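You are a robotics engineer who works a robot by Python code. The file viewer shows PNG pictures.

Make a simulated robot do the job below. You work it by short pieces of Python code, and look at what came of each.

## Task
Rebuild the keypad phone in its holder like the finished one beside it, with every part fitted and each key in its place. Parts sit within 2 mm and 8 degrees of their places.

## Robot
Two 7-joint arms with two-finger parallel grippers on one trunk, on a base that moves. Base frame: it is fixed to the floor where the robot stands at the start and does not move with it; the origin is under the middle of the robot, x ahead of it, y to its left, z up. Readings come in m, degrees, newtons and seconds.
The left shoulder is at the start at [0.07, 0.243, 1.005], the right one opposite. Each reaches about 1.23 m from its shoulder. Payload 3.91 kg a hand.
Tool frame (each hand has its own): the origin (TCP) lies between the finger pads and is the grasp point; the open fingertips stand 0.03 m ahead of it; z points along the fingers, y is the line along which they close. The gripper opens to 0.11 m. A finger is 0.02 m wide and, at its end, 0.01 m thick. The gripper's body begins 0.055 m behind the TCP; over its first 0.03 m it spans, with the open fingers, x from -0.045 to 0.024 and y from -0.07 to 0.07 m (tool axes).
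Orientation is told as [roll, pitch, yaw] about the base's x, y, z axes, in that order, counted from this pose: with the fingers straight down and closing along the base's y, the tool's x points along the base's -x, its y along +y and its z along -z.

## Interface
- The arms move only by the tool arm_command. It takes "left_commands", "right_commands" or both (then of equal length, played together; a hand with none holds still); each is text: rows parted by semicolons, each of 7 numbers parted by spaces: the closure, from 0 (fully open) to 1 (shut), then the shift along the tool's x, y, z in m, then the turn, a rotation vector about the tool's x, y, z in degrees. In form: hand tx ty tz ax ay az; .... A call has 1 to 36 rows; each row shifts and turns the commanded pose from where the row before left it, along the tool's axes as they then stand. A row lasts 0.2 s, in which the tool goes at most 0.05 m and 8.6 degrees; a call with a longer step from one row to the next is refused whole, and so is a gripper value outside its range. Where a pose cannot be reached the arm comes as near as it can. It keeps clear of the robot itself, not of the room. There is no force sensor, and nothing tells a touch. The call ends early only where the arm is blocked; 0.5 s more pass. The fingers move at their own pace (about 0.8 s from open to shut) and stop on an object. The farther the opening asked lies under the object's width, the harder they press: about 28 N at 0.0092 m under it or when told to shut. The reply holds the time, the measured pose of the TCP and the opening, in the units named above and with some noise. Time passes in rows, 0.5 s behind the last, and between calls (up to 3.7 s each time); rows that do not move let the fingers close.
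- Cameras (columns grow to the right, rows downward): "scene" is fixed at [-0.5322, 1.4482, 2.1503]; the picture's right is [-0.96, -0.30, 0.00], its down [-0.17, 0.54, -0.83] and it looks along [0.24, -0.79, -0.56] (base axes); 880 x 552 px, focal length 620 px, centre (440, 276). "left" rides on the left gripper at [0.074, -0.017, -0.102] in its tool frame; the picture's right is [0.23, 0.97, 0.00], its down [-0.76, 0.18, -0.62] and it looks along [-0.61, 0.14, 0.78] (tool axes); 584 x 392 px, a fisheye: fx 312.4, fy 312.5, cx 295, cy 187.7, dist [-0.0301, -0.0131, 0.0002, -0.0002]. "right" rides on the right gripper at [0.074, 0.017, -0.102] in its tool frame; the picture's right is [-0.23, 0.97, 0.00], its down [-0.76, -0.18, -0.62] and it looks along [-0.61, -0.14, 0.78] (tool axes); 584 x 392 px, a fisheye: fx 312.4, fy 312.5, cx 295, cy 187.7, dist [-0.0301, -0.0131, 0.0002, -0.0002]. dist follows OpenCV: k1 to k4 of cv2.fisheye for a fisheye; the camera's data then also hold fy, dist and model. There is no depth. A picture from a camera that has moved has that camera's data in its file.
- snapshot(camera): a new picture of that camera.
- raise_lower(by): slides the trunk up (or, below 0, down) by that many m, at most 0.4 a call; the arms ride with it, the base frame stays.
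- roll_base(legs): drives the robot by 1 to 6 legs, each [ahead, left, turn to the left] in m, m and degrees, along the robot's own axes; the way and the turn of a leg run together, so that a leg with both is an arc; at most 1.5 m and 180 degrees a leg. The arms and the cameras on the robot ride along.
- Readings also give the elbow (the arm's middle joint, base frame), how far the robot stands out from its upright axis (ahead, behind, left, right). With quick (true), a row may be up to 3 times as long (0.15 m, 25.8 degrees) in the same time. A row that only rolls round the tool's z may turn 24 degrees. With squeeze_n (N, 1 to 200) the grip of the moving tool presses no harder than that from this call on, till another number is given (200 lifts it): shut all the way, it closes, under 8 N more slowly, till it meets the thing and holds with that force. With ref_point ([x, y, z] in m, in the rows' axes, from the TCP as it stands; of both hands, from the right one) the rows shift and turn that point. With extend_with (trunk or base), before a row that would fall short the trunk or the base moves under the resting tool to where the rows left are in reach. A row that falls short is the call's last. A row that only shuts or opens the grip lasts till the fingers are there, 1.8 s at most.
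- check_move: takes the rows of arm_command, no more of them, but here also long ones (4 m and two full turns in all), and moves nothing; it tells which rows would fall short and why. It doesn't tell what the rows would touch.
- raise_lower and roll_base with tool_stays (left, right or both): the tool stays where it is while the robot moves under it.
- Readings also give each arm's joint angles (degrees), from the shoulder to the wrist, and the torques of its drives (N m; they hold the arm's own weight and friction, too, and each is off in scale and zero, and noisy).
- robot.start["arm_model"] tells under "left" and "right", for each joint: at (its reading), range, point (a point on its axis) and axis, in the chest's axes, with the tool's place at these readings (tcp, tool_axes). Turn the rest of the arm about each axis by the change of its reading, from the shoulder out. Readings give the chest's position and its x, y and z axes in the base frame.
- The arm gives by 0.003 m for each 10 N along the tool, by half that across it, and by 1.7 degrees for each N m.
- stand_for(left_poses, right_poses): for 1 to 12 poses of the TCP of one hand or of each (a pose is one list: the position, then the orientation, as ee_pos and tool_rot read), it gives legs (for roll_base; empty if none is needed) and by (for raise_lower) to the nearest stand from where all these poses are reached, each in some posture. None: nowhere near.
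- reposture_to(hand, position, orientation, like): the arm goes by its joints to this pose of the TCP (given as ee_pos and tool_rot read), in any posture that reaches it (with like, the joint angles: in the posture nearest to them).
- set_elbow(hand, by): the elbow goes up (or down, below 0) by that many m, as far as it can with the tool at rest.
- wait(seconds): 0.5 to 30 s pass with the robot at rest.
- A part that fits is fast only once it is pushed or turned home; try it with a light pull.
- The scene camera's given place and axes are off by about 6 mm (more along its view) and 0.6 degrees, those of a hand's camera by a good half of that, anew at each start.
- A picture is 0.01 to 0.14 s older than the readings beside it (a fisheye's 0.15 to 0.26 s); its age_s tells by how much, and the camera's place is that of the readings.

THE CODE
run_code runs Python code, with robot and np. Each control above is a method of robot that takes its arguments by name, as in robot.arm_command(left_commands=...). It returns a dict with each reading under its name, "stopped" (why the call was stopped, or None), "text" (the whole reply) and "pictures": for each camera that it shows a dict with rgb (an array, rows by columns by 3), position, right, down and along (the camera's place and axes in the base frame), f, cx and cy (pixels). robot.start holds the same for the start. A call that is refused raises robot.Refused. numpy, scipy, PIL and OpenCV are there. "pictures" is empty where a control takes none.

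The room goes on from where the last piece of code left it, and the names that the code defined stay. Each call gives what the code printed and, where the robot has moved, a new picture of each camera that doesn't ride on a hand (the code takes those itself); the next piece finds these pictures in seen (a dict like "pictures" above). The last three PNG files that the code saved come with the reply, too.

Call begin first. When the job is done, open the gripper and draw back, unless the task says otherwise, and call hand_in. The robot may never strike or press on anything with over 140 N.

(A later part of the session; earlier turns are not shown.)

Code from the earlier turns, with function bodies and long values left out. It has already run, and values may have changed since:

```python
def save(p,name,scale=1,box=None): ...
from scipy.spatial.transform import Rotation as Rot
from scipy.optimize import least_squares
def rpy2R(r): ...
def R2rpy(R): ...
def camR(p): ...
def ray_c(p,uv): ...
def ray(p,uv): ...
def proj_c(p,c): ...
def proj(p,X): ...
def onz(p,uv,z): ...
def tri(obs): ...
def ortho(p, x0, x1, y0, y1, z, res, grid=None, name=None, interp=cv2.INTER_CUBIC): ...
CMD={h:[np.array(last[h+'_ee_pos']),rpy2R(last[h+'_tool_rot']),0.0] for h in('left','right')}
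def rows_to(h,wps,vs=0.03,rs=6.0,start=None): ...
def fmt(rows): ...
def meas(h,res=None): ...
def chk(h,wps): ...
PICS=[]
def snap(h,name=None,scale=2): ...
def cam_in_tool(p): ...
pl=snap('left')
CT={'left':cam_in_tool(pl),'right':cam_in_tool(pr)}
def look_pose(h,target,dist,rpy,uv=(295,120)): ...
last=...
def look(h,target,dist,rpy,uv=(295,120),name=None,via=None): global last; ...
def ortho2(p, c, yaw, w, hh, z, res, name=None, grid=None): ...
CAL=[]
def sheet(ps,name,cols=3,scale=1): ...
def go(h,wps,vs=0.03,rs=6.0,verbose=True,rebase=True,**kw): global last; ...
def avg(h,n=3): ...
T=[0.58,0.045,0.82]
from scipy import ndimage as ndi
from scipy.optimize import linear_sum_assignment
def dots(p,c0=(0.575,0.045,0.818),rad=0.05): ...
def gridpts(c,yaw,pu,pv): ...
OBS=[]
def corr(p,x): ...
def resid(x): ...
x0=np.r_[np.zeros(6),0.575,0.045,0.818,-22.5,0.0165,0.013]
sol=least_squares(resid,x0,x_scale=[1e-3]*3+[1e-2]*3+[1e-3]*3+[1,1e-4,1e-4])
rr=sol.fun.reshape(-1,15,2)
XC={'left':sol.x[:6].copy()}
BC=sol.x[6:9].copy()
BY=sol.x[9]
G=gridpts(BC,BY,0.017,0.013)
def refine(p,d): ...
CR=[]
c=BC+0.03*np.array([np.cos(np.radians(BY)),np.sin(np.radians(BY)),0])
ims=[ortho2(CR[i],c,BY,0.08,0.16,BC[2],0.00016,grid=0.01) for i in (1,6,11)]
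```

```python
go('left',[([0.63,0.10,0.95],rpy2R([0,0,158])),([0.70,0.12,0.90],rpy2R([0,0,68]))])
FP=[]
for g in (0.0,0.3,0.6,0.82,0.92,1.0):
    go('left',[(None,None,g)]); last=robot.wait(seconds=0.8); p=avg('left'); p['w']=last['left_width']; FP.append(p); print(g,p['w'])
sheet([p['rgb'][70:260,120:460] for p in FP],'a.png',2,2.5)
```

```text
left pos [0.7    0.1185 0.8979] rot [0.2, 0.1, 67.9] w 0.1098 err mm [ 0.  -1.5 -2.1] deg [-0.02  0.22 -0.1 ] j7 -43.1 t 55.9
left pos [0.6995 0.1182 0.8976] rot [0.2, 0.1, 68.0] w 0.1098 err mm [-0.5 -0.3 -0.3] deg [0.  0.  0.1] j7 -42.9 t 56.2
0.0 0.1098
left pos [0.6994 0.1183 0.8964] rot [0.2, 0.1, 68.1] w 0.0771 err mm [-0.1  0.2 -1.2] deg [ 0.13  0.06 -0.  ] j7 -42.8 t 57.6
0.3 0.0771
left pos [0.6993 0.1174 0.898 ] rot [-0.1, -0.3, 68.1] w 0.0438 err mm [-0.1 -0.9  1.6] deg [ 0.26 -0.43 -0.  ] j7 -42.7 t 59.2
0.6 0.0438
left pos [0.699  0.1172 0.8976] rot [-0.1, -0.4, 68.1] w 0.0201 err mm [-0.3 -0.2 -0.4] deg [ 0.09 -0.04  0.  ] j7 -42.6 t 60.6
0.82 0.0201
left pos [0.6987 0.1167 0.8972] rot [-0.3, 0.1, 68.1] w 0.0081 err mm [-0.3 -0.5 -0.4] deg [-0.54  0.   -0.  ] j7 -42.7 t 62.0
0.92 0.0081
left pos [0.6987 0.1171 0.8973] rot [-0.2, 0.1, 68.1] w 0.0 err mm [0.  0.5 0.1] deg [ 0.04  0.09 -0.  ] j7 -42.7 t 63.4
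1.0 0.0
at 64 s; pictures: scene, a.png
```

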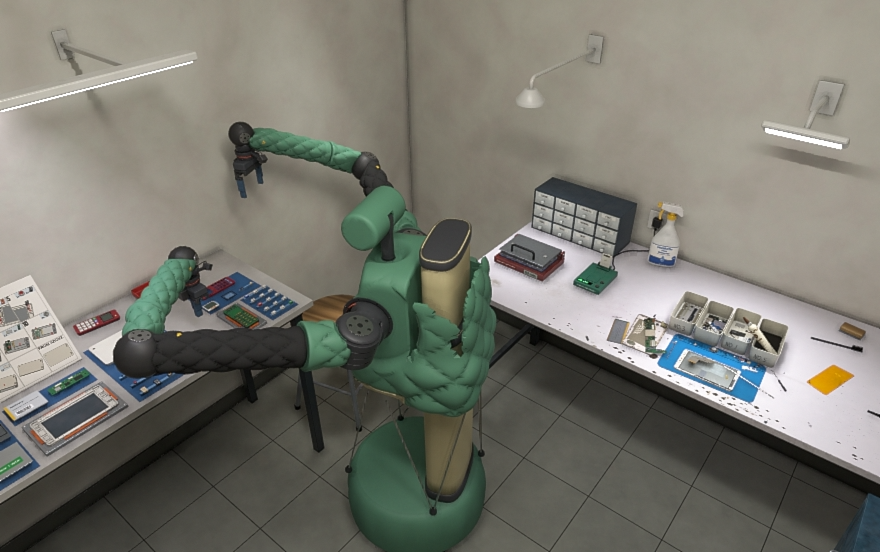

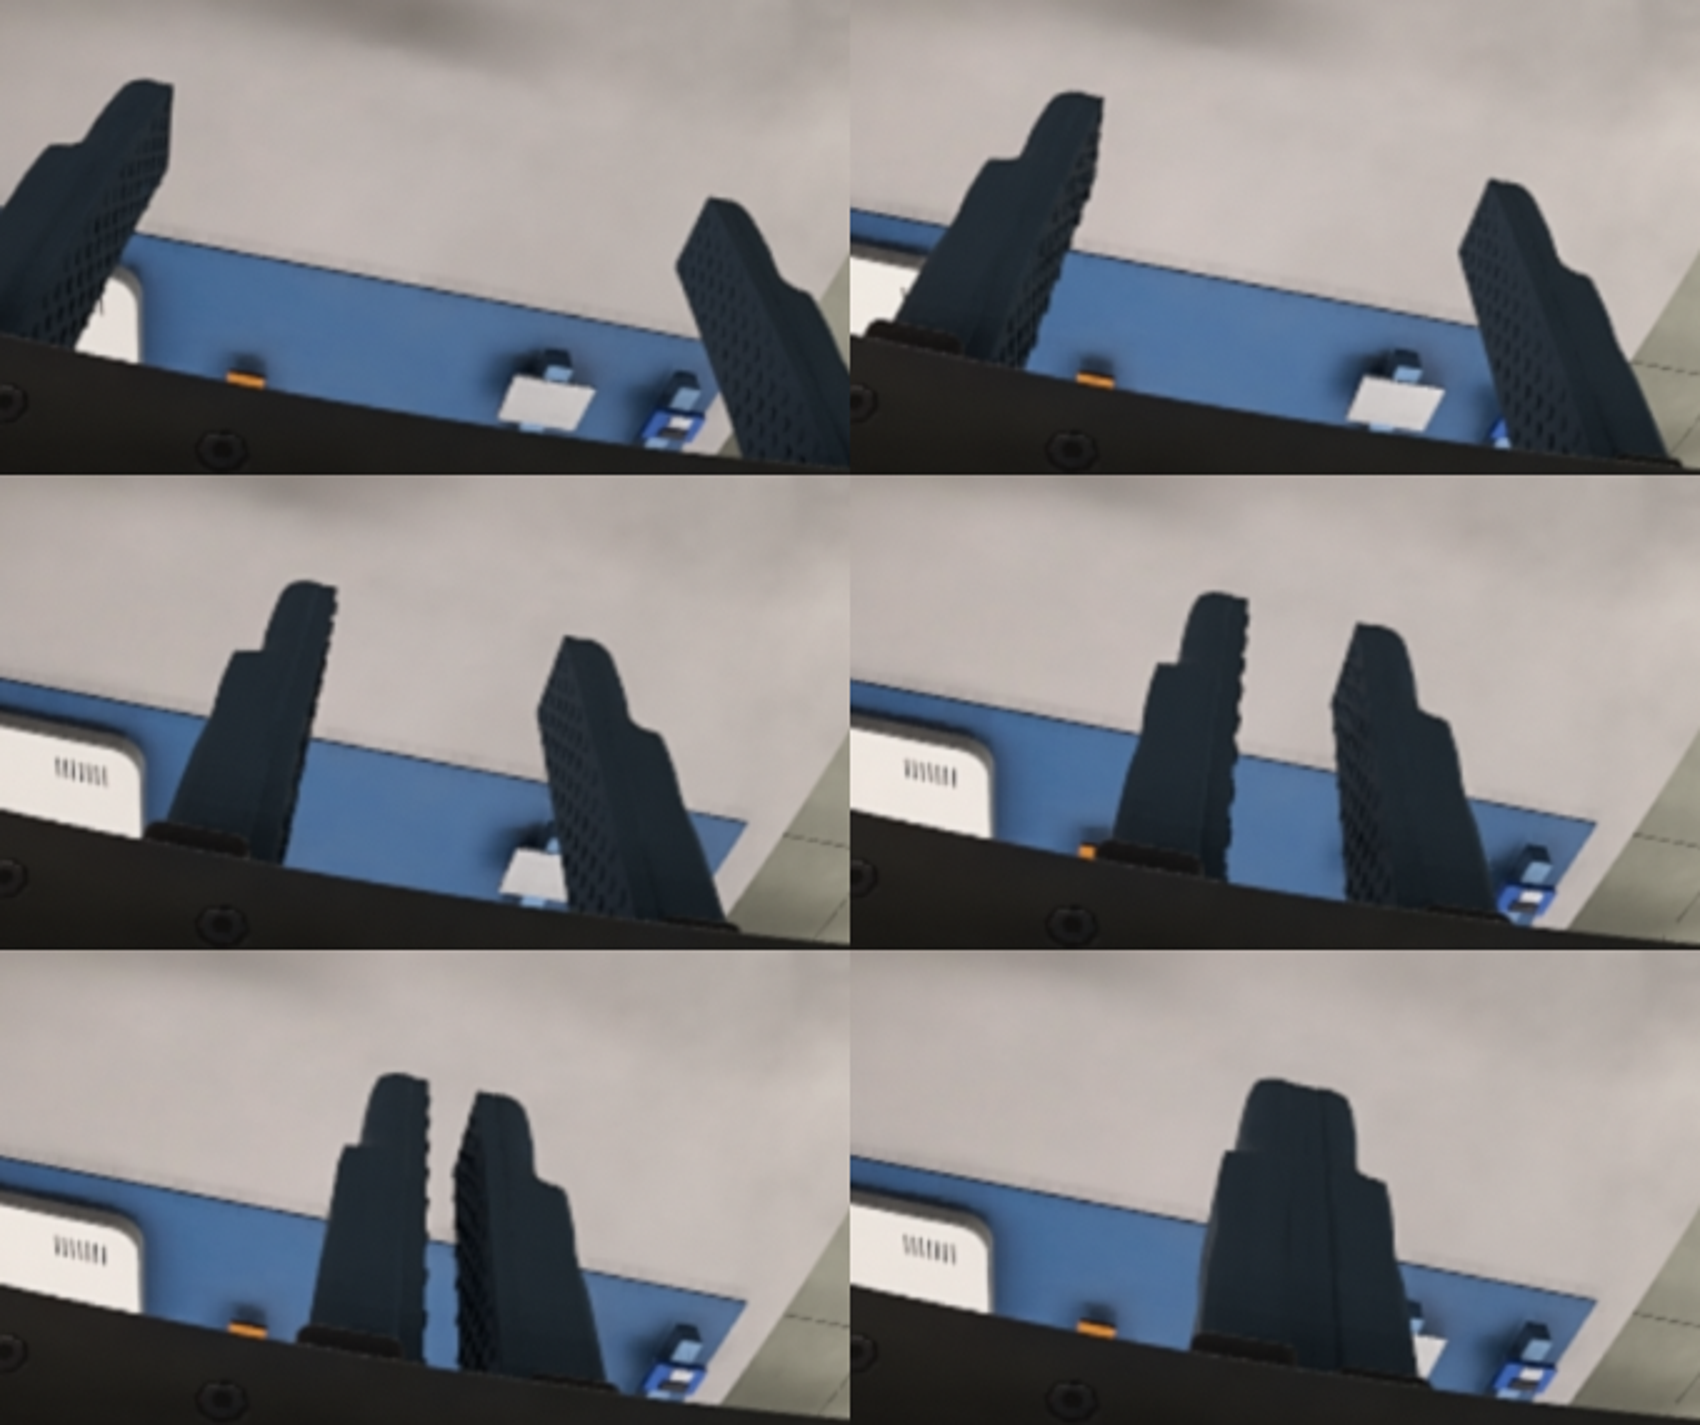

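```python
def show(tag,res): print(tag,np.array(res['left_ee_pos'])*1e3,res['left_tool_rot'],res['left_joint angles'],res['chest position'],res['left_width'],res['clock'])
for i in range(6):
    last=robot.arm_command(left_commands='1 0 0 0 0 0 0'); show('zero',last)
for i in range(3):
    last=robot.wait(seconds=1); show('wait',last)
for i in range(4):
    last=robot.arm_command(left_commands=';'.join(['1 0 0 0 0 0 0']*8)); show('zero8',last)
for i in range(6):
    last=robot.arm_command(left_commands='1 0 0.0005 0 0 0 0'); show('y+.5',last)
for i in range(6):
    last=robot.arm_command(left_commands='1 0 0 0.0005 0 0 0'); show('z+.5',last)
```

```text
zero [698.8 117.1 897.3] [-0.2, 0.1, 68.1] [109.9, 41.2, -104.3, 113.0, -77.2, 83.1, -42.7] [0.0098, -0.0008, 1.0031] 0.0 64.5
zero [698.8 117.1 897.3] [-0.2, 0.1, 68.1] [109.9, 41.2, -104.3, 113.0, -77.2, 83.1, -42.7] [0.0098, -0.0008, 1.0031] 0.0 64.8
zero [698.8 117.1 897.3] [-0.2, 0.1, 68.1] [109.9, 41.2, -104.3, 113.0, -77.2, 83.1, -42.7] [0.0098, -0.0008, 1.0031] 0.0 65.1
zero [698.8 117.1 897.3] [-0.2, 0.1, 68.1] [109.9, 41.2, -104.3, 113.0, -77.2, 83.1, -42.7] [0.0098, -0.0008, 1.0031] 0.0 65.4
zero [698.8 117.1 897.3] [-0.2, 0.1, 68.1] [109.9, 41.2, -104.3, 113.0, -77.2, 83.1, -42.7] [0.0098, -0.0008, 1.0031] 0.0 65.7
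zero [698.8 117.1 897.3] [-0.2, 0.1, 68.1] [109.9, 41.2, -104.3, 113.0, -77.2, 83.1, -42.7] [0.0098, -0.0008, 1.0031] 0.0 66.0
wait [698.8 117.1 897.3] [-0.2, 0.1, 68.1] [109.9, 41.2, -104.3, 113.0, -77.2, 83.1, -42.7] [0.0098, -0.0008, 1.0031] 0.0 67.0
wait [698.8 117.1 897.3] [-0.2, 0.1, 68.1] [109.9, 41.2, -104.3, 113.0, -77.2, 83.1, -42.7] [0.0098, -0.0008, 1.0031] 0.0 68.0
wait [698.8 117.1 897.3] [-0.2, 0.1, 68.1] [109.9, 41.2, -104.3, 113.0, -77.2, 83.1, -42.7] [0.0098, -0.0008, 1.0031] 0.0 69.0
zero8 [698.8 117.1 897.3] [-0.2, 0.1, 68.1] [109.9, 41.2, -104.3, 113.0, -77.2, 83.1, -42.7] [0.0098, -0.0008, 1.0031] 0.0 70.7
zero8 [698.8 117.1 897.3] [-0.2, 0.1, 68.1] [109.9, 41.2, -104.3, 113.0, -77.2, 83.1, -42.7] [0.0098, -0.0008, 1.0031] 0.0 72.4
zero8 [698.8 117.1 897.3] [-0.2, 0.1, 68.1] [109.9, 41.2, -104.3, 113.0, -77.2, 83.1, -42.7] [0.0098, -0.0008, 1.0031] 0.0 74.1
zero8 [698.8 117.1 897.3] [-0.2, 0.1, 68.1] [109.9, 41.2, -104.3, 113.0, -77.2, 83.1, -42.7] [0.0098, -0.0008, 1.0031] 0.0 75.8
y+.5 [700.1 118.5 899.2] [-0.2, 0.0, 68.0] [110.0, 41.2, -104.2, 113.0, -77.1, 83.1, -42.7] [0.0098, -0.0008, 1.0031] 0.0 76.5
y+.5 [700.1 118.5 899.3] [-0.2, 0.0, 68.1] [110.0, 41.2, -104.2, 113.0, -77.1, 83.1, -42.7] [0.0097, -0.0008, 1.0031] 0.0 76.7
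y+.5 [699.2 118.6 898.5] [-0.2, 0.1, 68.1] [110.0, 41.3, -104.2, 113.1, -77.1, 83.2, -42.7] [0.0097, -0.0007, 1.0031] 0.0 77.4
y+.5 [696.6 120.3 898.2] [-0.3, 0.0, 68.1] [110.1, 41.4, -104.2, 113.3, -77.1, 83.2, -42.6] [0.0098, -0.0007, 1.0031] 0.0 77.9
y+.5 [696.5 120.1 898.1] [-0.2, 0.1, 68.1] [110.0, 41.4, -104.2, 113.3, -77.1, 83.2, -42.6] [0.0098, -0.0008, 1.0031] 0.0 78.3
y+.5 [696.3 120.7 897.8] [-0.2, 0.1, 68.1] [110.0, 41.5, -104.2, 113.3, -77.1, 83.2, -42.7] [0.0097, -0.0007, 1.003] 0.0 78.8
z+.5 [696.  120.5 897.3] [-0.2, 0.1, 68.1] [110.0, 41.5, -104.2, 113.4, -77.1, 83.2, -42.6] [0.0098, -0.0007, 1.0031] 0.0 79.4
z+.5 [696.5 119.5 896.2] [-0.2, 0.1, 68.1] [109.9, 41.4, -104.2, 113.4, -77.2, 83.1, -42.5] [0.0098, -0.0008, 1.003] 0.0 80.1
z+.5 [696.4 119.6 896.4] [-0.2, 0.1, 68.1] [109.9, 41.4, -104.2, 113.4, -77.2, 83.1, -42.5] [0.0097, -0.0007, 1.0031] 0.0 80.3
z+.5 [695.9 118.8 896.5] [-0.2, 0.1, 68.1] [109.9, 41.4, -104.2, 113.3, -77.2, 83.1, -42.6] [0.0097, -0.0008, 1.0031] 0.0 80.8
z+.5 [695.8 118.7 896.2] [-0.2, 0.1, 68.1] [109.8, 41.4, -104.2, 113.3, -77.3, 83.1, -42.5] [0.0098, -0.0008, 1.0031] 0.0 81.1
z+.5 [695.7 118.6 896. ] [-0.2, 0.1, 68.1] [109.8, 41.4, -104.2, 113.4, -77.3, 83.1, -42.5] [0.0098, -0.0008, 1.0031] 0.0 81.4
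at 81 s; pictures: scene
```

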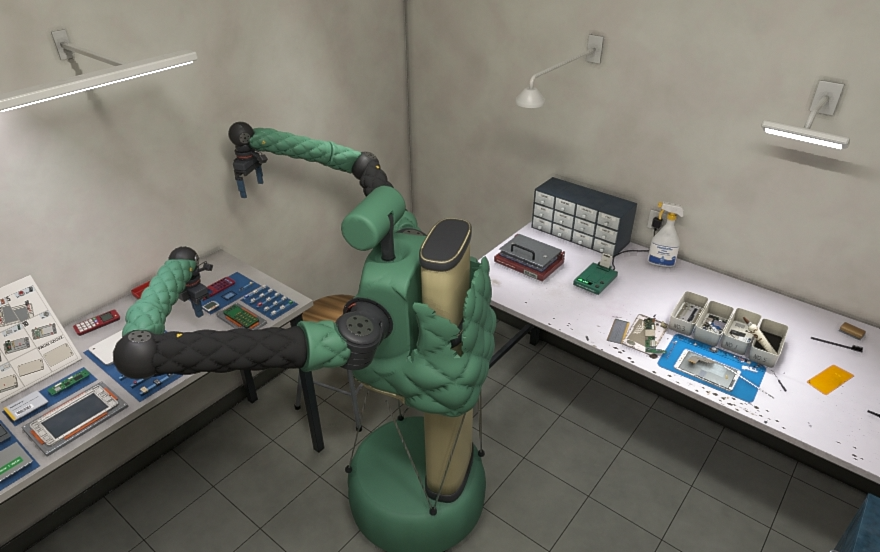

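```python
go('left',[(None,None,0.5)])
P,R=look_pose('left',[0.58,0.045,0.82],0.165,[0,0,68],(295,85)); print(P)
go('left',[(P+[0,0,0.02],R),(P,R)])
def match(p,zz=None):
    q=corr(p,XC[p['hand']]); d=dots(q,tuple(BC),0.045)
    if len(d)==0: return [],d
    X=np.atleast_2d(onz(q,d,BC[2])); D=np.linalg.norm(G[:,None]-X[None],axis=2)
    i,j=linear_sum_assignment(D); ok=D[i,j]<0.004
    return i[ok],d[j[ok]]
def offs(p):
    i,d=match(p); q=corr(p,XC[p['hand']])
    so=least_squares(lambda x:(proj(q,G[i]-x)-d).ravel(),np.zeros(3),x_scale=1e-3)
    return so.x,len(i),so.fun.std()
def show2(tag):
    p=snap('left'); o,n,sd=offs(p); PICS.pop()
    print(tag,'ee',np.array(last['left_ee_pos'])*1e3,'cam',np.round(p['position']*1e3,2),'true',np.round((p['position']+o)*1e3,2),n,round(sd,2),p['along'],p['right'])
last=robot.wait(seconds=0.5); show2('start')
for cmd in ['0 0.0005 0']*6+['0 -0.0005 0']*6+['0.0005 0 0']*4+['0 0 0.0005']*4+['0 0 -0.0005']*4:
    last=robot.arm_command(left_commands='0.5 %s 0 0 0'%cmd); last=robot.wait(seconds=0.6); show2(cmd)
```

```text
left pos [0.6975 0.1185 0.8962] rot [0.0, 0.0, 67.9] w 0.0546 err mm [ 1.8 -0.1  0.2] deg [ 0.17  0.15 -0.2 ] j7 -42.6 t 82.2
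[0.5839 0.0648 0.8739]
left pos [0.5852 0.0648 0.8719] rot [0.0, 0.0, 68.0] w 0.0546 err mm [ 1.3  0.  -2. ] deg [0. 0. 0.] j7 -27.5 t 83.8
start ee [584.9  64.7 872.4] cam [572.6 -10.8 974.5] true [572.23 -10.91 973.85] 15 0.12 [ 0.0954  0.6164 -0.7816] [-0.9881  0.1539  0.0006]
0 0.0005 0 ee [582.6  65.4 872.2] cam [570.8  -9.5 975.5] true [571.09 -10.19 973.36] 15 0.15 [ 0.0946  0.6162 -0.7819] [-0.9883  0.1523  0.0005]
0 0.0005 0 ee [582.4  65.6 872.7] cam [571.3 -10.  975.9] true [570.58 -10.33 974.02] 15 0.15 [ 0.0967  0.6161 -0.7818] [-0.9879  0.1553  0.0001]
0 0.0005 0 ee [581.9  65.8 873.4] cam [570.8  -9.8 975.5] true [570.6  -10.43 974.99] 15 0.12 [ 0.0943  0.6156 -0.7824] [-0.9883  0.1529  0.0011]
0 0.0005 0 ee [582.   66.6 873.3] cam [569.4  -8.9 975.2] true [569.9   -9.85 974.62] 15 0.12 [ 0.0943  0.6167 -0.7815] [-0.9885  0.1512  0.0001]
0 0.0005 0 ee [582.   66.6 873.4] cam [569.4  -8.9 975.2] true [569.9   -9.85 974.6 ] 15 0.12 [ 0.0943  0.6167 -0.7815] [-0.9885  0.1512  0.0001]
0 0.0005 0 ee [581.6  67.7 873.1] cam [570.1  -8.6 973.8] true [569.26  -8.84 974.39] 15 0.11 [ 0.0954  0.6155 -0.7824] [-0.9882  0.1532  0.0001]
0 -0.0005 0 ee [581.3  67.5 872.8] cam [569.8  -8.8 973.6] true [568.93  -9.   974.14] 15 0.12 [ 0.0955  0.6155 -0.7824] [-0.9882  0.1533  0.0001]
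0 -0.0005 0 ee [581.3  67.5 872.8] cam [569.9  -8.8 973.6] true [568.95  -8.99 974.21] 15 0.12 [ 0.0954  0.6155 -0.7824] [-0.9882  0.1532 -0.    ]
0 -0.0005 0 ee [581.8  65.1 872.7] cam [570.4  -9.2 974.8] true [570.26 -10.06 973.73] 15 0.12 [ 0.093   0.6172 -0.7813] [-0.9886  0.151   0.0016]
0 -0.0005 0 ee [581.8  64.7 874.2] cam [568.9 -10.5 976.3] true [570.09 -10.8  974.59] 15 0.11 [ 0.0948  0.6152 -0.7827] [-0.9883  0.1529  0.0005]
0 -0.0005 0 ee [582.   65.6 873.7] cam [571.2 -10.8 975.4] true [570.61 -10.87 974.17] 15 0.14 [ 0.0959  0.6164 -0.7816] [-0.9882  0.1535 -0.0002]
0 -0.0005 0 ee [582.6  63.9 872.6] cam [571.8 -10.  974.5] true [571.27 -10.67 973.9 ] 15 0.13 [ 0.0959  0.6164 -0.7817] [-0.9883  0.1529 -0.0006]
0.0005 0 0 ee [582.6  63.9 872.6] cam [571.8 -10.  974.5] true [571.28 -10.66 973.88] 15 0.13 [ 0.0958  0.6164 -0.7817] [-0.9883  0.1529 -0.0005]
0.0005 0 0 ee [582.6  63.9 872.6] cam [571.8 -10.1 974.4] true [571.28 -10.68 973.88] 15 0.13 [ 0.0958  0.6164 -0.7817] [-0.9883  0.1529 -0.0005]
0.0005 0 0 ee [583.1  64.1 873.8] cam [571.3 -11.6 975. ] true [571.25 -11.9  974.5 ] 15 0.13 [ 0.0943  0.6158 -0.7823] [-0.9884  0.1521  0.0005]
0.0005 0 0 ee [583.1  64.1 873.8] cam [571.3 -11.6 975. ] true [571.23 -11.9  974.5 ] 15 0.13 [ 0.0943  0.6158 -0.7823] [-0.9884  0.1521  0.0005]
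0 0 0.0005 ee [583.1  64.1 873.8] cam [571.3 -11.6 975. ] true [571.23 -11.91 974.46] 15 0.13 [ 0.0943  0.6158 -0.7823] [-0.9884  0.1521  0.0005]
0 0 0.0005 ee [583.1  64.1 873.8] cam [571.3 -11.5 975. ] true [571.23 -11.91 974.49] 15 0.12 [ 0.0943  0.6158 -0.7823] [-0.9884  0.1521  0.0005]
0 0 0.0005 ee [582.7  63.4 871.8] cam [571.4 -11.6 973.7] true [572.1  -12.02 973.16] 15 0.11 [ 0.0936  0.6171 -0.7813] [-0.9883  0.1524  0.0022]
0 0 0.0005 ee [582.7  63.4 871.8] cam [571.4 -11.6 973.7] true [572.1  -12.02 973.16] 15 0.11 [ 0.0935  0.6171 -0.7813] [-0.9883  0.1524  0.0022]
0 0 -0.0005 ee [582.7  63.4 871.8] cam [571.4 -11.6 973.7] true [572.11 -12.01 973.16] 15 0.11 [ 0.0936  0.6171 -0.7813] [-0.9883  0.1524  0.0022]
0 0 -0.0005 ee [583.   63.6 872.2] cam [571.  -10.7 973.4] true [571.5  -12.09 973.93] 15 0.12 [ 0.0952  0.6167 -0.7815] [-0.9883  0.1525 -0.    ]
0 0 -0.0005 ee [583.4  62.9 871.9] cam [573.3 -13.  974.9] true [572.34 -12.84 973.68] 15 0.11 [ 0.0963  0.6164 -0.7816] [-0.9882  0.1534 -0.0007]
0 0 -0.0005 ee [583.4  63.1 874.2] cam [573.  -12.8 975.1] true [572.1  -13.07 974.83] 15 0.12 [ 0.0952  0.6164 -0.7817] [-0.9883  0.1527  0.0001]
at 108 s; pictures: scene
```

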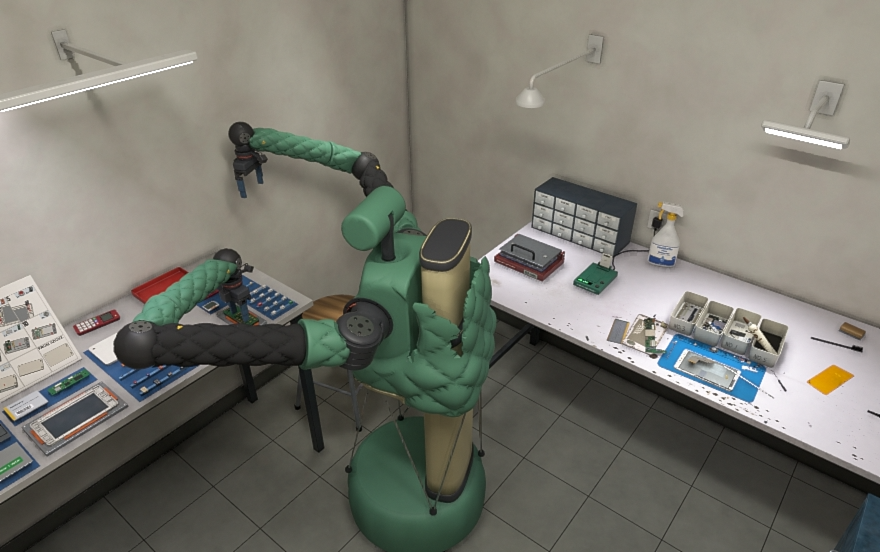

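```python
def px(x,y): return ((x+0.5)/2.5-0.5+120,(y+0.5)/2.5-0.5+70)
FO=[(0.1098,-1,1,px(174,87)),(0.1098,-1,-1,px(167,167)),(0.1098,1,1,px(710,198)),(0.1098,1,-1,px(677,266)),
(0.0771,-1,1,px(254,98)),(0.0771,1,1,px(642,180)),(0.0771,1,-1,px(609,251)),
(0.0438,-1,1,px(337,113)),(0.0438,1,1,px(565,160)),(0.0438,1,-1,px(538,235)),
(0.0201,-1,1,px(399,125)),(0.0201,1,1,px(508,147)),(0.0201,1,-1,px(481,230)),(0.0081,-1,1,px(429,131)),(0.0081,1,1,px(477,141))]
# nominal camera in tool
def nomR(sg):
    al=np.array([-0.606,0.1421*sg,0.7827]); al/=np.linalg.norm(al); ri=np.array([0.2281*sg,0.9737,0]); ri-=al*(ri@al); ri/=np.linalg.norm(ri)
    return np.array([ri,np.cross(al,ri),al]).T
cs=[cam_in_tool(p) for p in CAL]
c_n=np.mean([c_[0] for c_ in cs],0); R_n=Rot.from_matrix([c_[1] for c_ in cs]).mean().as_matrix(); print(c_n,np.std([c_[0] for c_ in cs],0),R_n)
c_e=c_n+R_n@XC['left'][:3]; R_e=R_n@Rot.from_rotvec(XC['left'][3:]).as_matrix()
def fres(x,hw=0.01):
    Rc=R_e@Rot.from_rotvec(x[3:6]).as_matrix(); c_=c_e+x[:3]
    return np.concatenate([proj_c(pl,(np.array([sx*hw,sy*w/2,0.03])-c_)@Rc)-uv for w,sy,sx,uv in FO])
print(fres(np.zeros(6)).reshape(-1,2).T)
so=least_squares(lambda x:fres(np.r_[x[:3],0,0,0],x[3]),np.r_[0,0,0,0.01],x_scale=1e-3); print(so.x*1e3,so.fun.std()); print(so.fun.reshape(-1,2).T)
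so=least_squares(lambda x:fres(x[:6],x[6]),np.r_[np.zeros(6),0.01],x_scale=1e-3); print(so.x[:3]*1e3,np.degrees(so.x[3:6]),so.x[6],so.fun.std()); print(so.fun.reshape(-1,2).T)
```

```text
[ 0.0738 -0.0171 -0.1018] [0.0007 0.0006 0.0008] [[ 0.2272 -0.7623 -0.6061]
 [ 0.9739  0.178   0.1411]
 [ 0.0003 -0.6223  0.7828]]
[[ 0.4958  0.6077 -2.4226 -3.99    0.6462 -2.8392 -3.3621  1.2366 -2.5042 -3.9675  0.6498 -2.5885 -2.7872  0.8393 -2.0749]
 [-3.1622 -0.4047  0.0734  2.0857 -1.8258 -0.2817  1.9303 -1.2044 -0.1354  1.8068 -0.8961 -0.5139 -0.926  -0.6109 -0.9048]]
[-1.8851 -0.2843  2.8458  9.1305] 1.1393413546566424
[[-0.5322 -0.1989  0.2747 -0.402   0.2411 -0.4621 -0.1831  1.516  -0.5764 -1.3378  1.4176 -1.052  -0.6232  1.8472 -0.7562]
 [-2.5771 -2.1104  1.546   1.4827 -1.1313  1.0862  1.166  -0.3724  1.1001  0.8609  0.0443  0.6155 -2.0072  0.3861  0.1687]]
[-1.6861  0.9705  2.4822] [ 0.1478 -0.6243  0.9361] 0.009288866437790718 0.7204914194271893
[[-0.858   0.1584  0.7073  0.3891 -0.1499 -0.2893  0.4148  1.1204 -0.638  -0.9043  1.0633 -1.2505 -0.2788  1.5284 -1.0119]
 [-0.6131  0.3177 -0.3808  0.339   0.2117 -0.3732  0.4762  0.3222  0.1747  0.6765  0.2801  0.1029 -1.8086  0.3934 -0.126 ]]
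at 108 s; pictures: none, as the robot has not moved
```

```python
so=least_squares(lambda x:np.concatenate([proj_c(pl,(np.array([sx*x[6],sy*(w+x[7])/2,0.03])-c_e-x[:3])@R_e@Rot.from_rotvec(x[3:6]).as_matrix())-uv for w,sy,sx,uv in FO]),np.r_[np.zeros(6),0.01,0],x_scale=1e-3)
print(so.x[:3]*1e3,np.degrees(so.x[3:6]),so.x[6:],so.fun.std()); print(so.fun.reshape(-1,2).T)
c_f=c_e+so.x[:3]; R_f=R_e@Rot.from_rotvec(so.x[3:6]).as_matrix()
TIPC=(np.array([0,0,0.03])-c_f)@R_f
aB=np.radians(BY); RB=np.array([[np.cos(aB),-np.sin(aB),0],[np.sin(aB),np.cos(aB),0],[0,0,1]])
def toB(X): return (np.array(X)-BC)@RB
def frB(x): return np.array(x)@RB.T+BC
def pnp(p):
    i,d=match(p); q=corr(p,XC[p['hand']])
    def mv(x):
        q2=dict(q); dR=Rot.from_rotvec(x[3:]).as_matrix(); q2['position']=BC+dR@(q['position']-BC)+x[:3]
        q2['right'],q2['down'],q2['along']=(dR@camR(q)).T; return q2
    so=least_squares(lambda x:np.r_[(proj(mv(x),G[i])-d).ravel()/0.1,x[:3]/0.002,x[3:]/np.radians(0.15)],np.zeros(6),x_scale=1e-3)
    return mv(so.x),len(i)
def show3(tag):
    p=snap('left'); q,n=pnp(p); PICS.pop()
    print('%-18s'%tag,'tip',np.round(toB(q['position']+camR(q)@TIPC)*1e3,2),n,'ee',np.round(toB(last['left_ee_pos'])*1e3-[0,0,30],1),last['left_joint angles'],last['clock'])
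show3('start')
for cmd in ['0 0.0005 0']*6+['0 -0.0005 0']*6+['0.0005 0 0']*4+['0 0 0.0005']*4+['0 0 -0.0005']*4:
    last=robot.arm_command(left_commands='0.5 %s 0 0 0'%cmd); last=robot.wait(seconds=0.6); show3(cmd)
```

```text
[-1.0813  0.286  -0.2165] [ 0.4056 -0.4129  0.9726] [0.0094 0.0015] 0.4596797164916049
[[-0.4774  0.4032  0.0868 -0.1663 -0.3054 -0.3781  0.3535  0.3649 -0.1083 -0.4024 -0.1275 -0.2505  0.6456  0.1213  0.2298]
 [-0.6318  0.3097 -0.4706  0.2485  0.1312 -0.3417  0.4836  0.1507  0.3292  0.7882  0.0297  0.3382 -1.6238  0.0999  0.1465]]
start              tip [-3.88 19.42 24.51] 15 ee [-4.1 20.6 25.3] [110.5, 38.5, -104.3, 126.1, -78.3, 79.6, -27.4] 108.2
0 0.0005 0         tip [-4.75 19.95 25.19] 15 ee [-5.1 21.7 26.3] [110.5, 38.6, -104.3, 126.2, -78.2, 79.7, -27.4] 109.1
0 0.0005 0         tip [-5.73 19.04 25.09] 15 ee [-5.  21.  24.4] [110.5, 38.6, -104.3, 126.4, -78.3, 79.7, -27.2] 110.2
0 0.0005 0         tip [-6.54 19.53 24.82] 15 ee [-6.3 22.  25.8] [110.5, 38.7, -104.2, 126.5, -78.2, 79.7, -27.2] 111.3
0 0.0005 0         tip [-7.03 19.05 25.2 ] 15 ee [-6.5 21.7 25.6] [110.5, 38.7, -104.2, 126.5, -78.2, 79.7, -27.1] 112.2
0 0.0005 0         tip [-7.87 19.57 24.98] 15 ee [-7.7 20.7 24.7] [110.5, 38.8, -104.2, 126.6, -78.3, 79.7, -27.1] 113.3
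0 0.0005 0         tip [-8.06 19.29 24.78] 15 ee [-7.9 20.5 24.5] [110.5, 38.8, -104.2, 126.7, -78.3, 79.7, -27.1] 114.2
0 -0.0005 0        tip [-8.04 19.31 24.77] 15 ee [-7.9 20.5 24.5] [110.5, 38.8, -104.3, 126.7, -78.3, 79.7, -27.1] 115.1
0 -0.0005 0        tip [-8.28 19.04 25.55] 15 ee [-8.  20.2 25.2] [110.5, 38.8, -104.2, 126.7, -78.2, 79.7, -27.0] 116.2
0 -0.0005 0        tip [-7.71 19.47 25.22] 15 ee [-7.6 20.6 25. ] [110.5, 38.8, -104.2, 126.6, -78.3, 79.7, -27.1] 117.2
0 -0.0005 0        tip [-6.77 19.11 24.67] 15 ee [-6.5 19.4 25.1] [110.4, 38.7, -104.2, 126.5, -78.3, 79.7, -27.1] 118.2
0 -0.0005 0        tip [-5.95 19.28 24.35] 15 ee [-5.8 19.8 24.8] [110.4, 38.7, -104.2, 126.4, -78.4, 79.7, -27.2] 119.1
0 -0.0005 0        tip [-5.61 19.42 23.78] 15 ee [-4.9 21.1 23.7] [110.3, 38.7, -104.2, 126.4, -78.4, 79.7, -27.2] 120.2
0.0005 0 0         tip [-5.07 18.41 24.56] 15 ee [-4.8 19.7 25.2] [110.4, 38.5, -104.1, 126.3, -78.3, 79.7, -27.1] 121.2
0.0005 0 0         tip [-5.08 18.38 24.57] 15 ee [-4.8 19.7 25.2] [110.4, 38.5, -104.1, 126.3, -78.3, 79.7, -27.1] 122.1
0.0005 0 0         tip [-4.69 17.39 24.31] 15 ee [-4.2 19.  24.7] [110.3, 38.4, -104.1, 126.3, -78.3, 79.7, -27.1] 123.1
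0.0005 0 0         tip [-5.52 17.9  24.16] 15 ee [-5.1 18.7 24.4] [110.3, 38.5, -104.1, 126.4, -78.4, 79.7, -27.1] 124.2
0 0 0.0005         tip [-5.51 17.88 24.17] 15 ee [-5.1 18.7 24.4] [110.3, 38.5, -104.1, 126.4, -78.4, 79.7, -27.1] 125.1
0 0 0.0005         tip [-4.27 17.54 23.88] 15 ee [-3.6 18.2 25. ] [110.3, 38.4, -104.1, 126.2, -78.4, 79.7, -27.1] 126.2
0 0 0.0005         tip [-4.49 17.29 22.68] 15 ee [-4.8 19.3 23. ] [110.2, 38.4, -104.2, 126.3, -78.5, 79.6, -27.0] 127.3
0 0 0.0005         tip [-4.49 17.27 22.69] 15 ee [-4.7 19.3 23. ] [110.2, 38.4, -104.2, 126.3, -78.5, 79.6, -27.0] 128.2
0 0 -0.0005        tip [-4.5  17.28 22.71] 15 ee [-4.7 19.3 23. ] [110.2, 38.4, -104.2, 126.3, -78.5, 79.6, -27.0] 129.1
0 0 -0.0005        tip [-4.68 17.1  23.26] 15 ee [-4.6 19.7 23. ] [110.2, 38.4, -104.1, 126.3, -78.5, 79.7, -27.0] 130.1
0 0 -0.0005        tip [-4.89 16.83 24.12] 15 ee [-3.7 18.9 24.2] [110.2, 38.4, -104.1, 126.3, -78.4, 79.7, -27.0] 131.2
0 0 -0.0005        tip [-4.31 17.18 24.88] 15 ee [-3.7 18.8 24.6] [110.3, 38.4, -104.0, 126.2, -78.3, 79.8, -27.1] 132.2
at 132 s; pictures: scene
```

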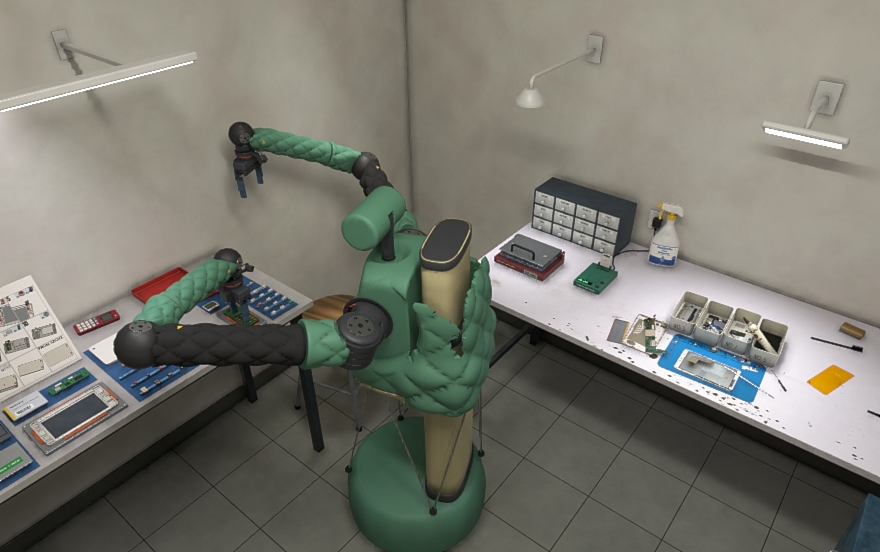

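```python
for g in (0.4,0.5,0.45,0.35,0.4):
    last=robot.arm_command(left_commands='%g 0 0 0 0 0 0'%g); last=robot.wait(seconds=0.6); show3('grip %g'%g)
for k in range(3):
    last=robot.arm_command(left_commands='0.4 0 0 -0.01 0 0 0'); last=robot.wait(seconds=0.6); show3('up10')
    last=robot.arm_command(left_commands='0.4 0 0 0.01 0 0 0'); last=robot.wait(seconds=0.6); show3('down10')
for k in range(3):
    last=robot.arm_command(left_commands='0.4 0 0 -0.01 0 0 0'); last=robot.wait(seconds=0.6); show3('up10')
    last=robot.arm_command(left_commands=';'.join(['0.4 0 0 0.001 0 0 0']*10)); last=robot.wait(seconds=0.6); show3('slow down10')
    last=robot.arm_command(left_commands=';'.join(['0.4 0 0 0 0 0 0']*5)); last=robot.wait(seconds=0.6); show3('zeros')
```

```text
grip 0.4           tip [-4.53 16.93 24.69] 15 ee [-3.9 18.5 24.3] [110.3, 38.3, -104.1, 126.2, -78.3, 79.8, -27.0] 133.4
grip 0.5           tip [-5.36 17.46 25.31] 15 ee [-5.5 17.3 26.7] [110.3, 38.4, -104.0, 126.3, -78.2, 79.9, -27.1] 134.6
grip 0.45          tip [-5.13 17.31 24.95] 15 ee [-5.3 17.3 26.4] [110.2, 38.5, -104.0, 126.3, -78.2, 79.8, -27.1] 135.8
grip 0.35          tip [-4.75 17.49 25.57] 15 ee [-4.9 20.2 25.9] [110.2, 38.5, -103.9, 126.2, -78.1, 79.9, -27.2] 137.1
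grip 0.4           tip [-5.18 16.99 25.04] 15 ee [-5.2 19.6 25.4] [110.2, 38.4, -104.0, 126.2, -78.1, 79.9, -27.1] 138.7
up10               tip [-4.89 17.29 35.09] 15 ee [-5.7 17.7 36.2] [111.3, 38.4, -104.0, 126.0, -76.9, 80.1, -27.5] 139.9
down10             tip [-5.49 17.7  24.89] 15 ee [-5.5 19.9 25.4] [110.5, 38.4, -104.4, 126.2, -78.0, 79.6, -27.3] 141.0
up10               tip [-5.06 17.14 33.87] 15 ee [-4.7 18.4 34.4] [111.0, 38.4, -103.8, 126.0, -77.2, 80.2, -27.4] 142.4
down10             tip [-5.34 17.26 23.72] 15 ee [-5.8 18.8 23.5] [110.2, 38.4, -104.2, 126.2, -78.2, 79.8, -27.2] 143.6
up10               tip [-5.44 17.12 34.42] 15 ee [-5.1 18.4 34.9] [110.8, 38.5, -103.5, 126.1, -77.2, 80.4, -27.4] 144.8
down10             tip [-4.6  17.74 24.76] 15 ee [-5.  19.5 24.8] [110.6, 38.3, -104.6, 126.1, -78.0, 79.5, -27.3] 146.0
up10               tip [-4.28 18.03 34.89] 15 ee [-4.8 18.6 35.5] [111.1, 38.4, -103.9, 125.9, -77.1, 80.1, -27.6] 147.3
slow down10        tip [-5.61 17.39 24.04] 15 ee [-5.2 18.2 24.6] [110.3, 38.4, -104.4, 126.3, -78.2, 79.6, -27.1] 150.1
zeros              tip [-5.62 17.43 23.99] 15 ee [-5.2 18.2 24.6] [110.3, 38.4, -104.4, 126.3, -78.2, 79.6, -27.1] 151.8
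up10               tip [-5.34 16.33 33.85] 15 ee [-5.1 17.4 33.8] [110.8, 38.3, -103.7, 126.1, -77.3, 80.2, -27.2] 153.0
slow down10        tip [-5.73 16.28 24.85] 15 ee [-5.1 17.4 25.4] [110.1, 38.3, -104.0, 126.3, -78.2, 79.8, -27.0] 156.0
zeros              tip [-5.74 16.29 24.91] 15 ee [-5.1 17.4 25.4] [110.1, 38.3, -104.0, 126.3, -78.2, 79.8, -27.0] 157.7
up10               tip [-5.44 17.67 34.53] 15 ee [-4.8 19.6 35.6] [110.6, 38.5, -103.5, 126.1, -77.4, 80.5, -27.4] 158.9
slow down10        tip [-5.3  17.45 25.1 ] 15 ee [-4.9 19.1 24.7] [110.6, 38.3, -104.4, 126.2, -78.0, 79.6, -27.2] 161.7
zeros              tip [-5.29 17.46 25.14] 15 ee [-4.9 19.1 24.7] [110.6, 38.3, -104.4, 126.2, -78.0, 79.6, -27.2] 163.4
at 163 s; pictures: scene
```

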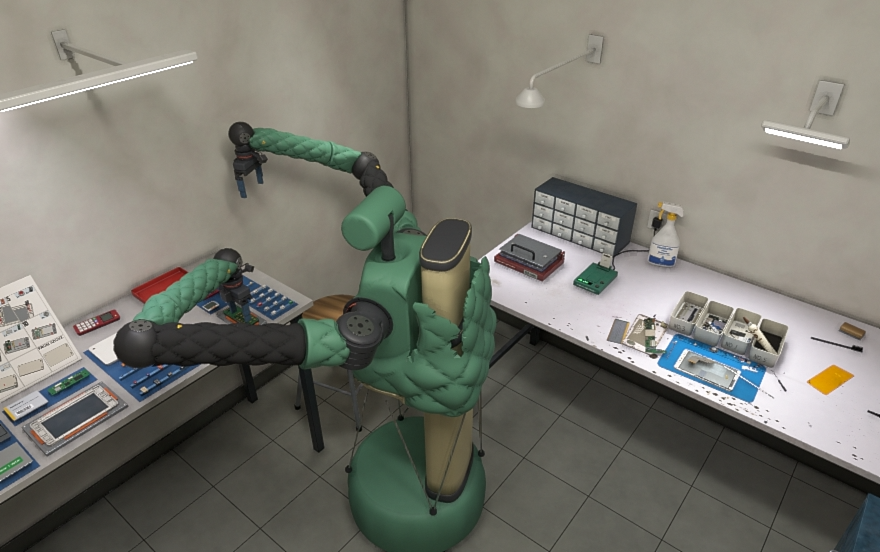

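```python
go('left',[([0.60,0.08,0.97],None,0.5),([0.70,0.33,1.02],None)])
CT['left']=(c_n,R_n); CT['right']=(np.array([0.074,0.017,-0.102]),nomR(-1))
XC['right']=np.zeros(6)
T=[0.58,0.045,0.82]
P,R=look_pose('right',T,0.22,[0,10,-22],(295,110))
chk('right',[([0.62,-0.1,1.02],None),(P,R)])
go('right',[([0.62,-0.1,1.02],None)])
CALR=[]
for dist,rpy,uv in [(0.22,[0,10,-22],(295,110)),(0.2,[0,-20,-22],(295,150)),(0.2,[0,20,30],(295,120)),(0.18,[0,0,-70],(295,110)),(0.24,[0,20,-112],(260,80)),(0.19,[10,0,-160],(295,110)),(0.19,[0,10,-202],(295,130)),(0.2,[0,-10,-112],(330,140))]:
    P,R=look_pose('right',T,dist,rpy,uv)
    assert P[2]>0.87,P
    look('right',T,dist,rpy,uv); CALR.append(avg('right'))
sheet(CALR,'a.png')
```

```text
left pos [0.6982 0.3307 1.0201] rot [0.0, -0.1, 68.0] w 0.0548 err mm [-1.8  0.7  0.1] deg [-0.02 -0.32  0.1 ] j7 -61.7 t 167.4
every row is in reach
right pos [ 0.6215 -0.0995  1.0253] rot [0.0, 0.0, 0.0] w 0.11 err mm [1.5 0.5 5.3] deg [0. 0. 0.] j7 -102.3 t 170.6
right pos [0.5832 0.0478 0.9157] rot [-0.1, 9.9, -21.9] w 0.11 err mm [-1.4  0.8 -3.8] deg [-0.13 -0.06  0.12] j7 -70.3 t 172.5
right pos [0.535  0.0693 0.8759] rot [0.0, -20.2, -22.2] w 0.11 err mm [-1.5 -0.7  1.2] deg [-0.08 -0.19 -0.2 ] j7 -49.5 t 174.5
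right pos [0.593  0.0543 0.8937] rot [0.3, 20.2, 30.1] w 0.11 err mm [ 0.9 -1.2 -3.2] deg [ 0.14  0.31 -0.  ] j7 -122.3 t 177.5
right pos [0.5812 0.0436 0.8828] rot [-0.2, 0.3, -69.6] w 0.11 err mm [0.6 0.6 0.6] deg [0.21 0.29 0.4 ] j7 -20.2 t 181.8
right pos [ 0.5871 -0.0095  0.9352] rot [0.0, 19.8, -112.5] w 0.11 err mm [ 0.9 -0.1  0.6] deg [-0.19  0.08 -0.5 ] j7 19.2 t 184.3
right pos [0.5755 0.0558 0.8887] rot [10.2, 0.2, -160.0] w 0.11 err mm [-2.3 -0.7 -1.6] deg [-0.12 -0.26 -0.  ] j7 71.9 t 187.0
right pos [0.5812 0.0416 0.8897] rot [0.1, 9.6, 157.8] w 0.11 err mm [1.6 0.  2.6] deg [ 0.06  0.41 -0.22] j7 115.7 t 189.4
right pos [0.5786 0.0869 0.8838] rot [-0.2, -10.1, -112.3] w 0.11 err mm [-0.9 -0.2 -1.1] deg [-0.02  0.22 -0.33] j7 22.8 t 193.6
at 194 s; pictures: scene, a.png
```

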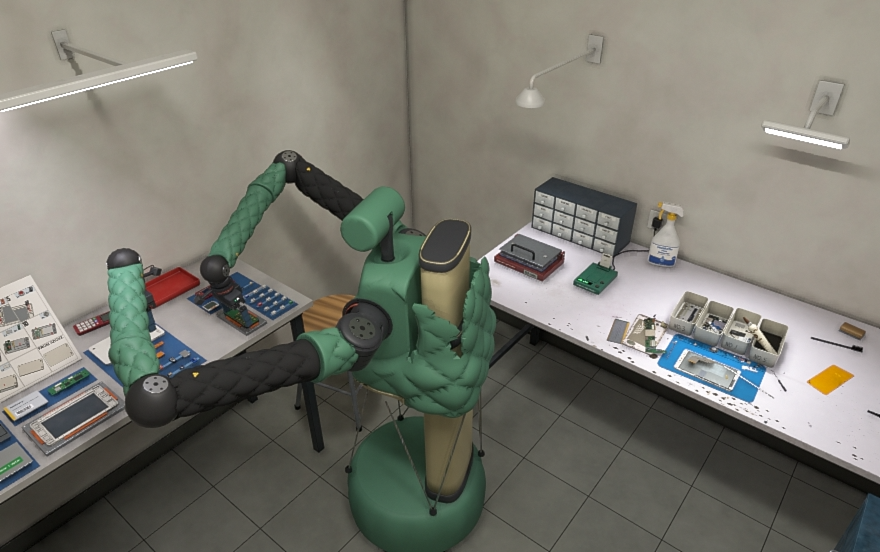

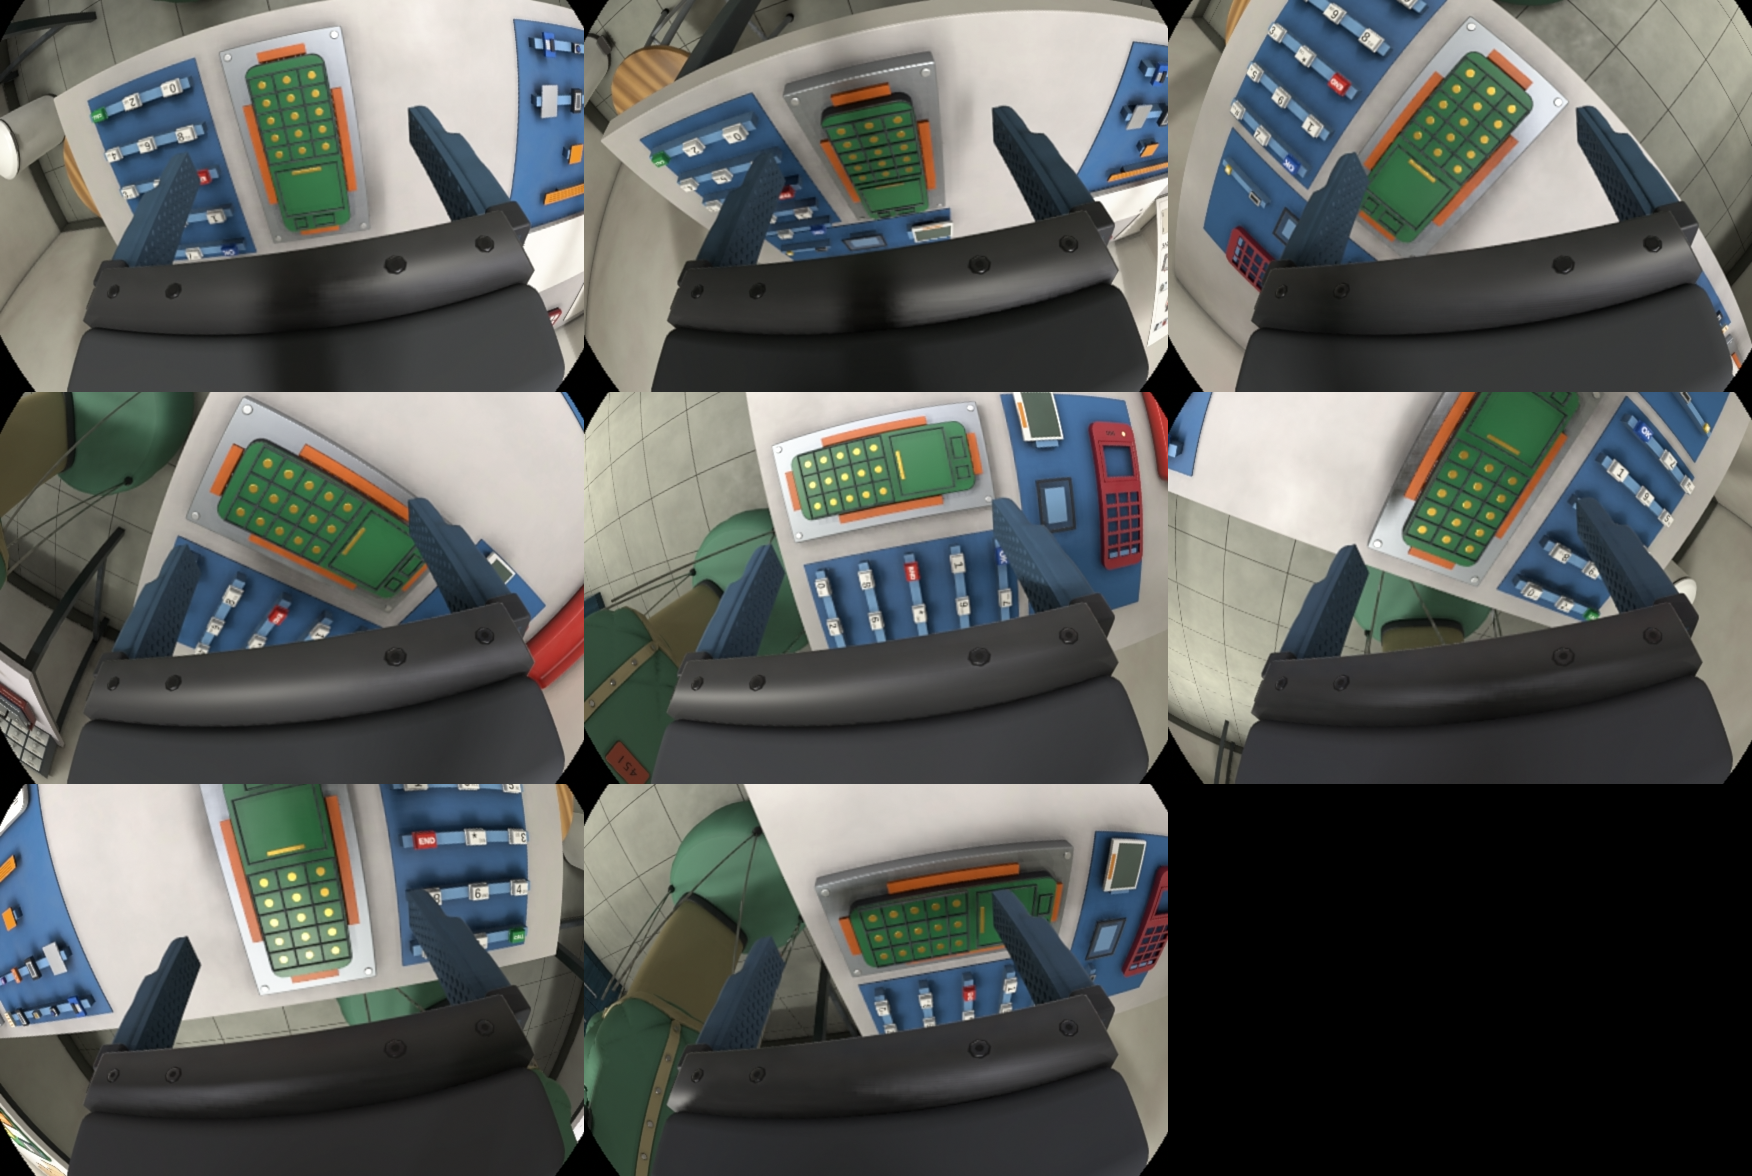

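```python
OBR=[]
for p in CALR:
    d=dots(p); X=np.atleast_2d(onz(p,d,BC[2])); print(p['id'],len(d),X.mean(0))
    if len(d)==15:
        i,j=linear_sum_assignment(np.linalg.norm((G-BC+X.mean(0))[:,None]-X[None],axis=2)); OBR.append((p,d[j]))
so=least_squares(lambda x:np.concatenate([(proj(corr(p,x),G+x[6:9])-d).ravel() for p,d in OBR]),np.zeros(9),x_scale=1e-3)
print(so.x[:3]*1e3,np.degrees(so.x[3:6]),so.x[6:]*1e3,so.fun.std()); rr=so.fun.reshape(-1,15,2); print(np.c_[rr.mean(1),rr.std(1)])
XC['right']=so.x[:6].copy(); OFFR=so.x[6:].copy()
def RBrpy(rpy): return rpy2R([rpy[0],rpy[1],rpy[2]+BY])
P=frB([-0.125,-0.09,0.0]); R=RBrpy([0,-42,0]); print(P)
wps=[(frB([0,0,0.12]),RBrpy([0,0,0])),(frB([-0.125,-0.09,0.1]),R),(P,R)]
chk('right',wps)
```

```text
46 15 [0.5827 0.0423 0.8189]
48 15 [0.5842 0.0389 0.8189]
50 15 [0.5816 0.0428 0.8189]
52 15 [0.5816 0.0409 0.8189]
54 15 [0.5784 0.0404 0.8189]
56 15 [0.5775 0.0409 0.8189]
58 12 [0.5796 0.0376 0.8189]
60 15 [0.5779 0.0379 0.8189]
[-3.5987  4.5315 -0.4352] [ 1.6523  1.1327 -1.0404] [0.3179 0.002  2.4913] 0.7783746345277507
[[-1.6312  0.578   0.1265  0.0875]
 [ 1.3162 -0.1923  0.2402  0.7121]
 [ 0.7964  0.0902  0.0947  0.1057]
 [-0.9182  0.6463  0.2564  0.1309]
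 [ 0.5372 -0.5197  0.1446  0.0629]
 [ 0.1328 -0.3017  0.1427  0.2495]
 [-0.2307 -0.3142  0.1218  0.4258]]
[0.4303 0.0047 0.8189]
right hand would fall short: row 3, 4 (row 3: joint 4 at its end (1 is at the shoulder); short by 0.013 m and 3.0 degrees; the last pose is in reach with the trunk moved by 0.1 m; with extend_with the robot looks for a place from which the rows are in reach)
at 194 s; pictures: scene
```

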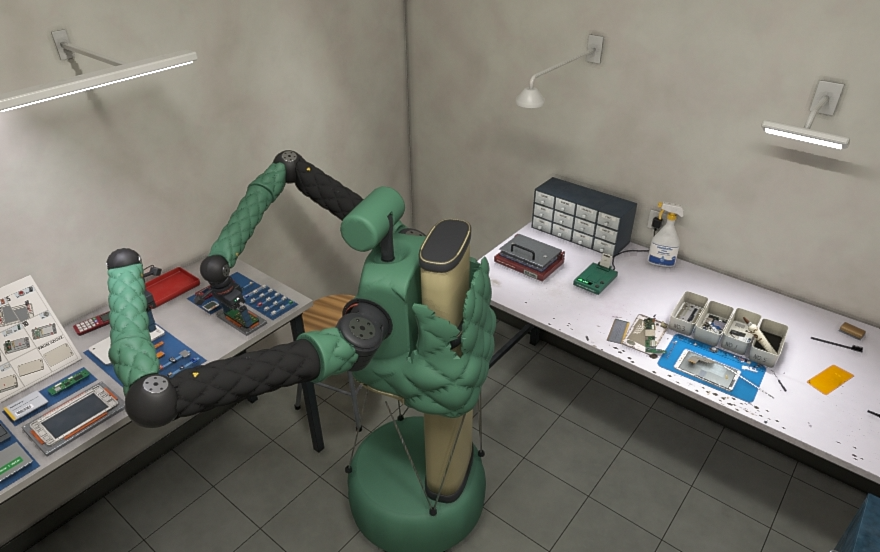

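```python
last=robot.raise_lower(by=0.15); print(last['stopped'],last['left_ee_pos'],last['right_ee_pos'],last['chest position'])
for h in('left','right'): CMD[h][:2]=meas(h)
chk('right',wps)
ortho2(corr(CALR[0],XC['right']),frB([0,-0.05,0]),BY,0.35,0.25,0.80,0.0004,'a.png',0.025);
```

```text
None [0.7001, 0.3331, 1.1683] [0.5784, 0.088, 1.0343] [0.0109, 0.0041, 1.1534]
right hand would fall short: row 3 (row 3: joint 4 at its end (1 is at the shoulder); short by 0.009 m and 2.0 degrees; another posture of the arm reaches the last pose; with extend_with the robot looks for a place from which the rows are in reach)
at 196 s; pictures: scene, a.png
```

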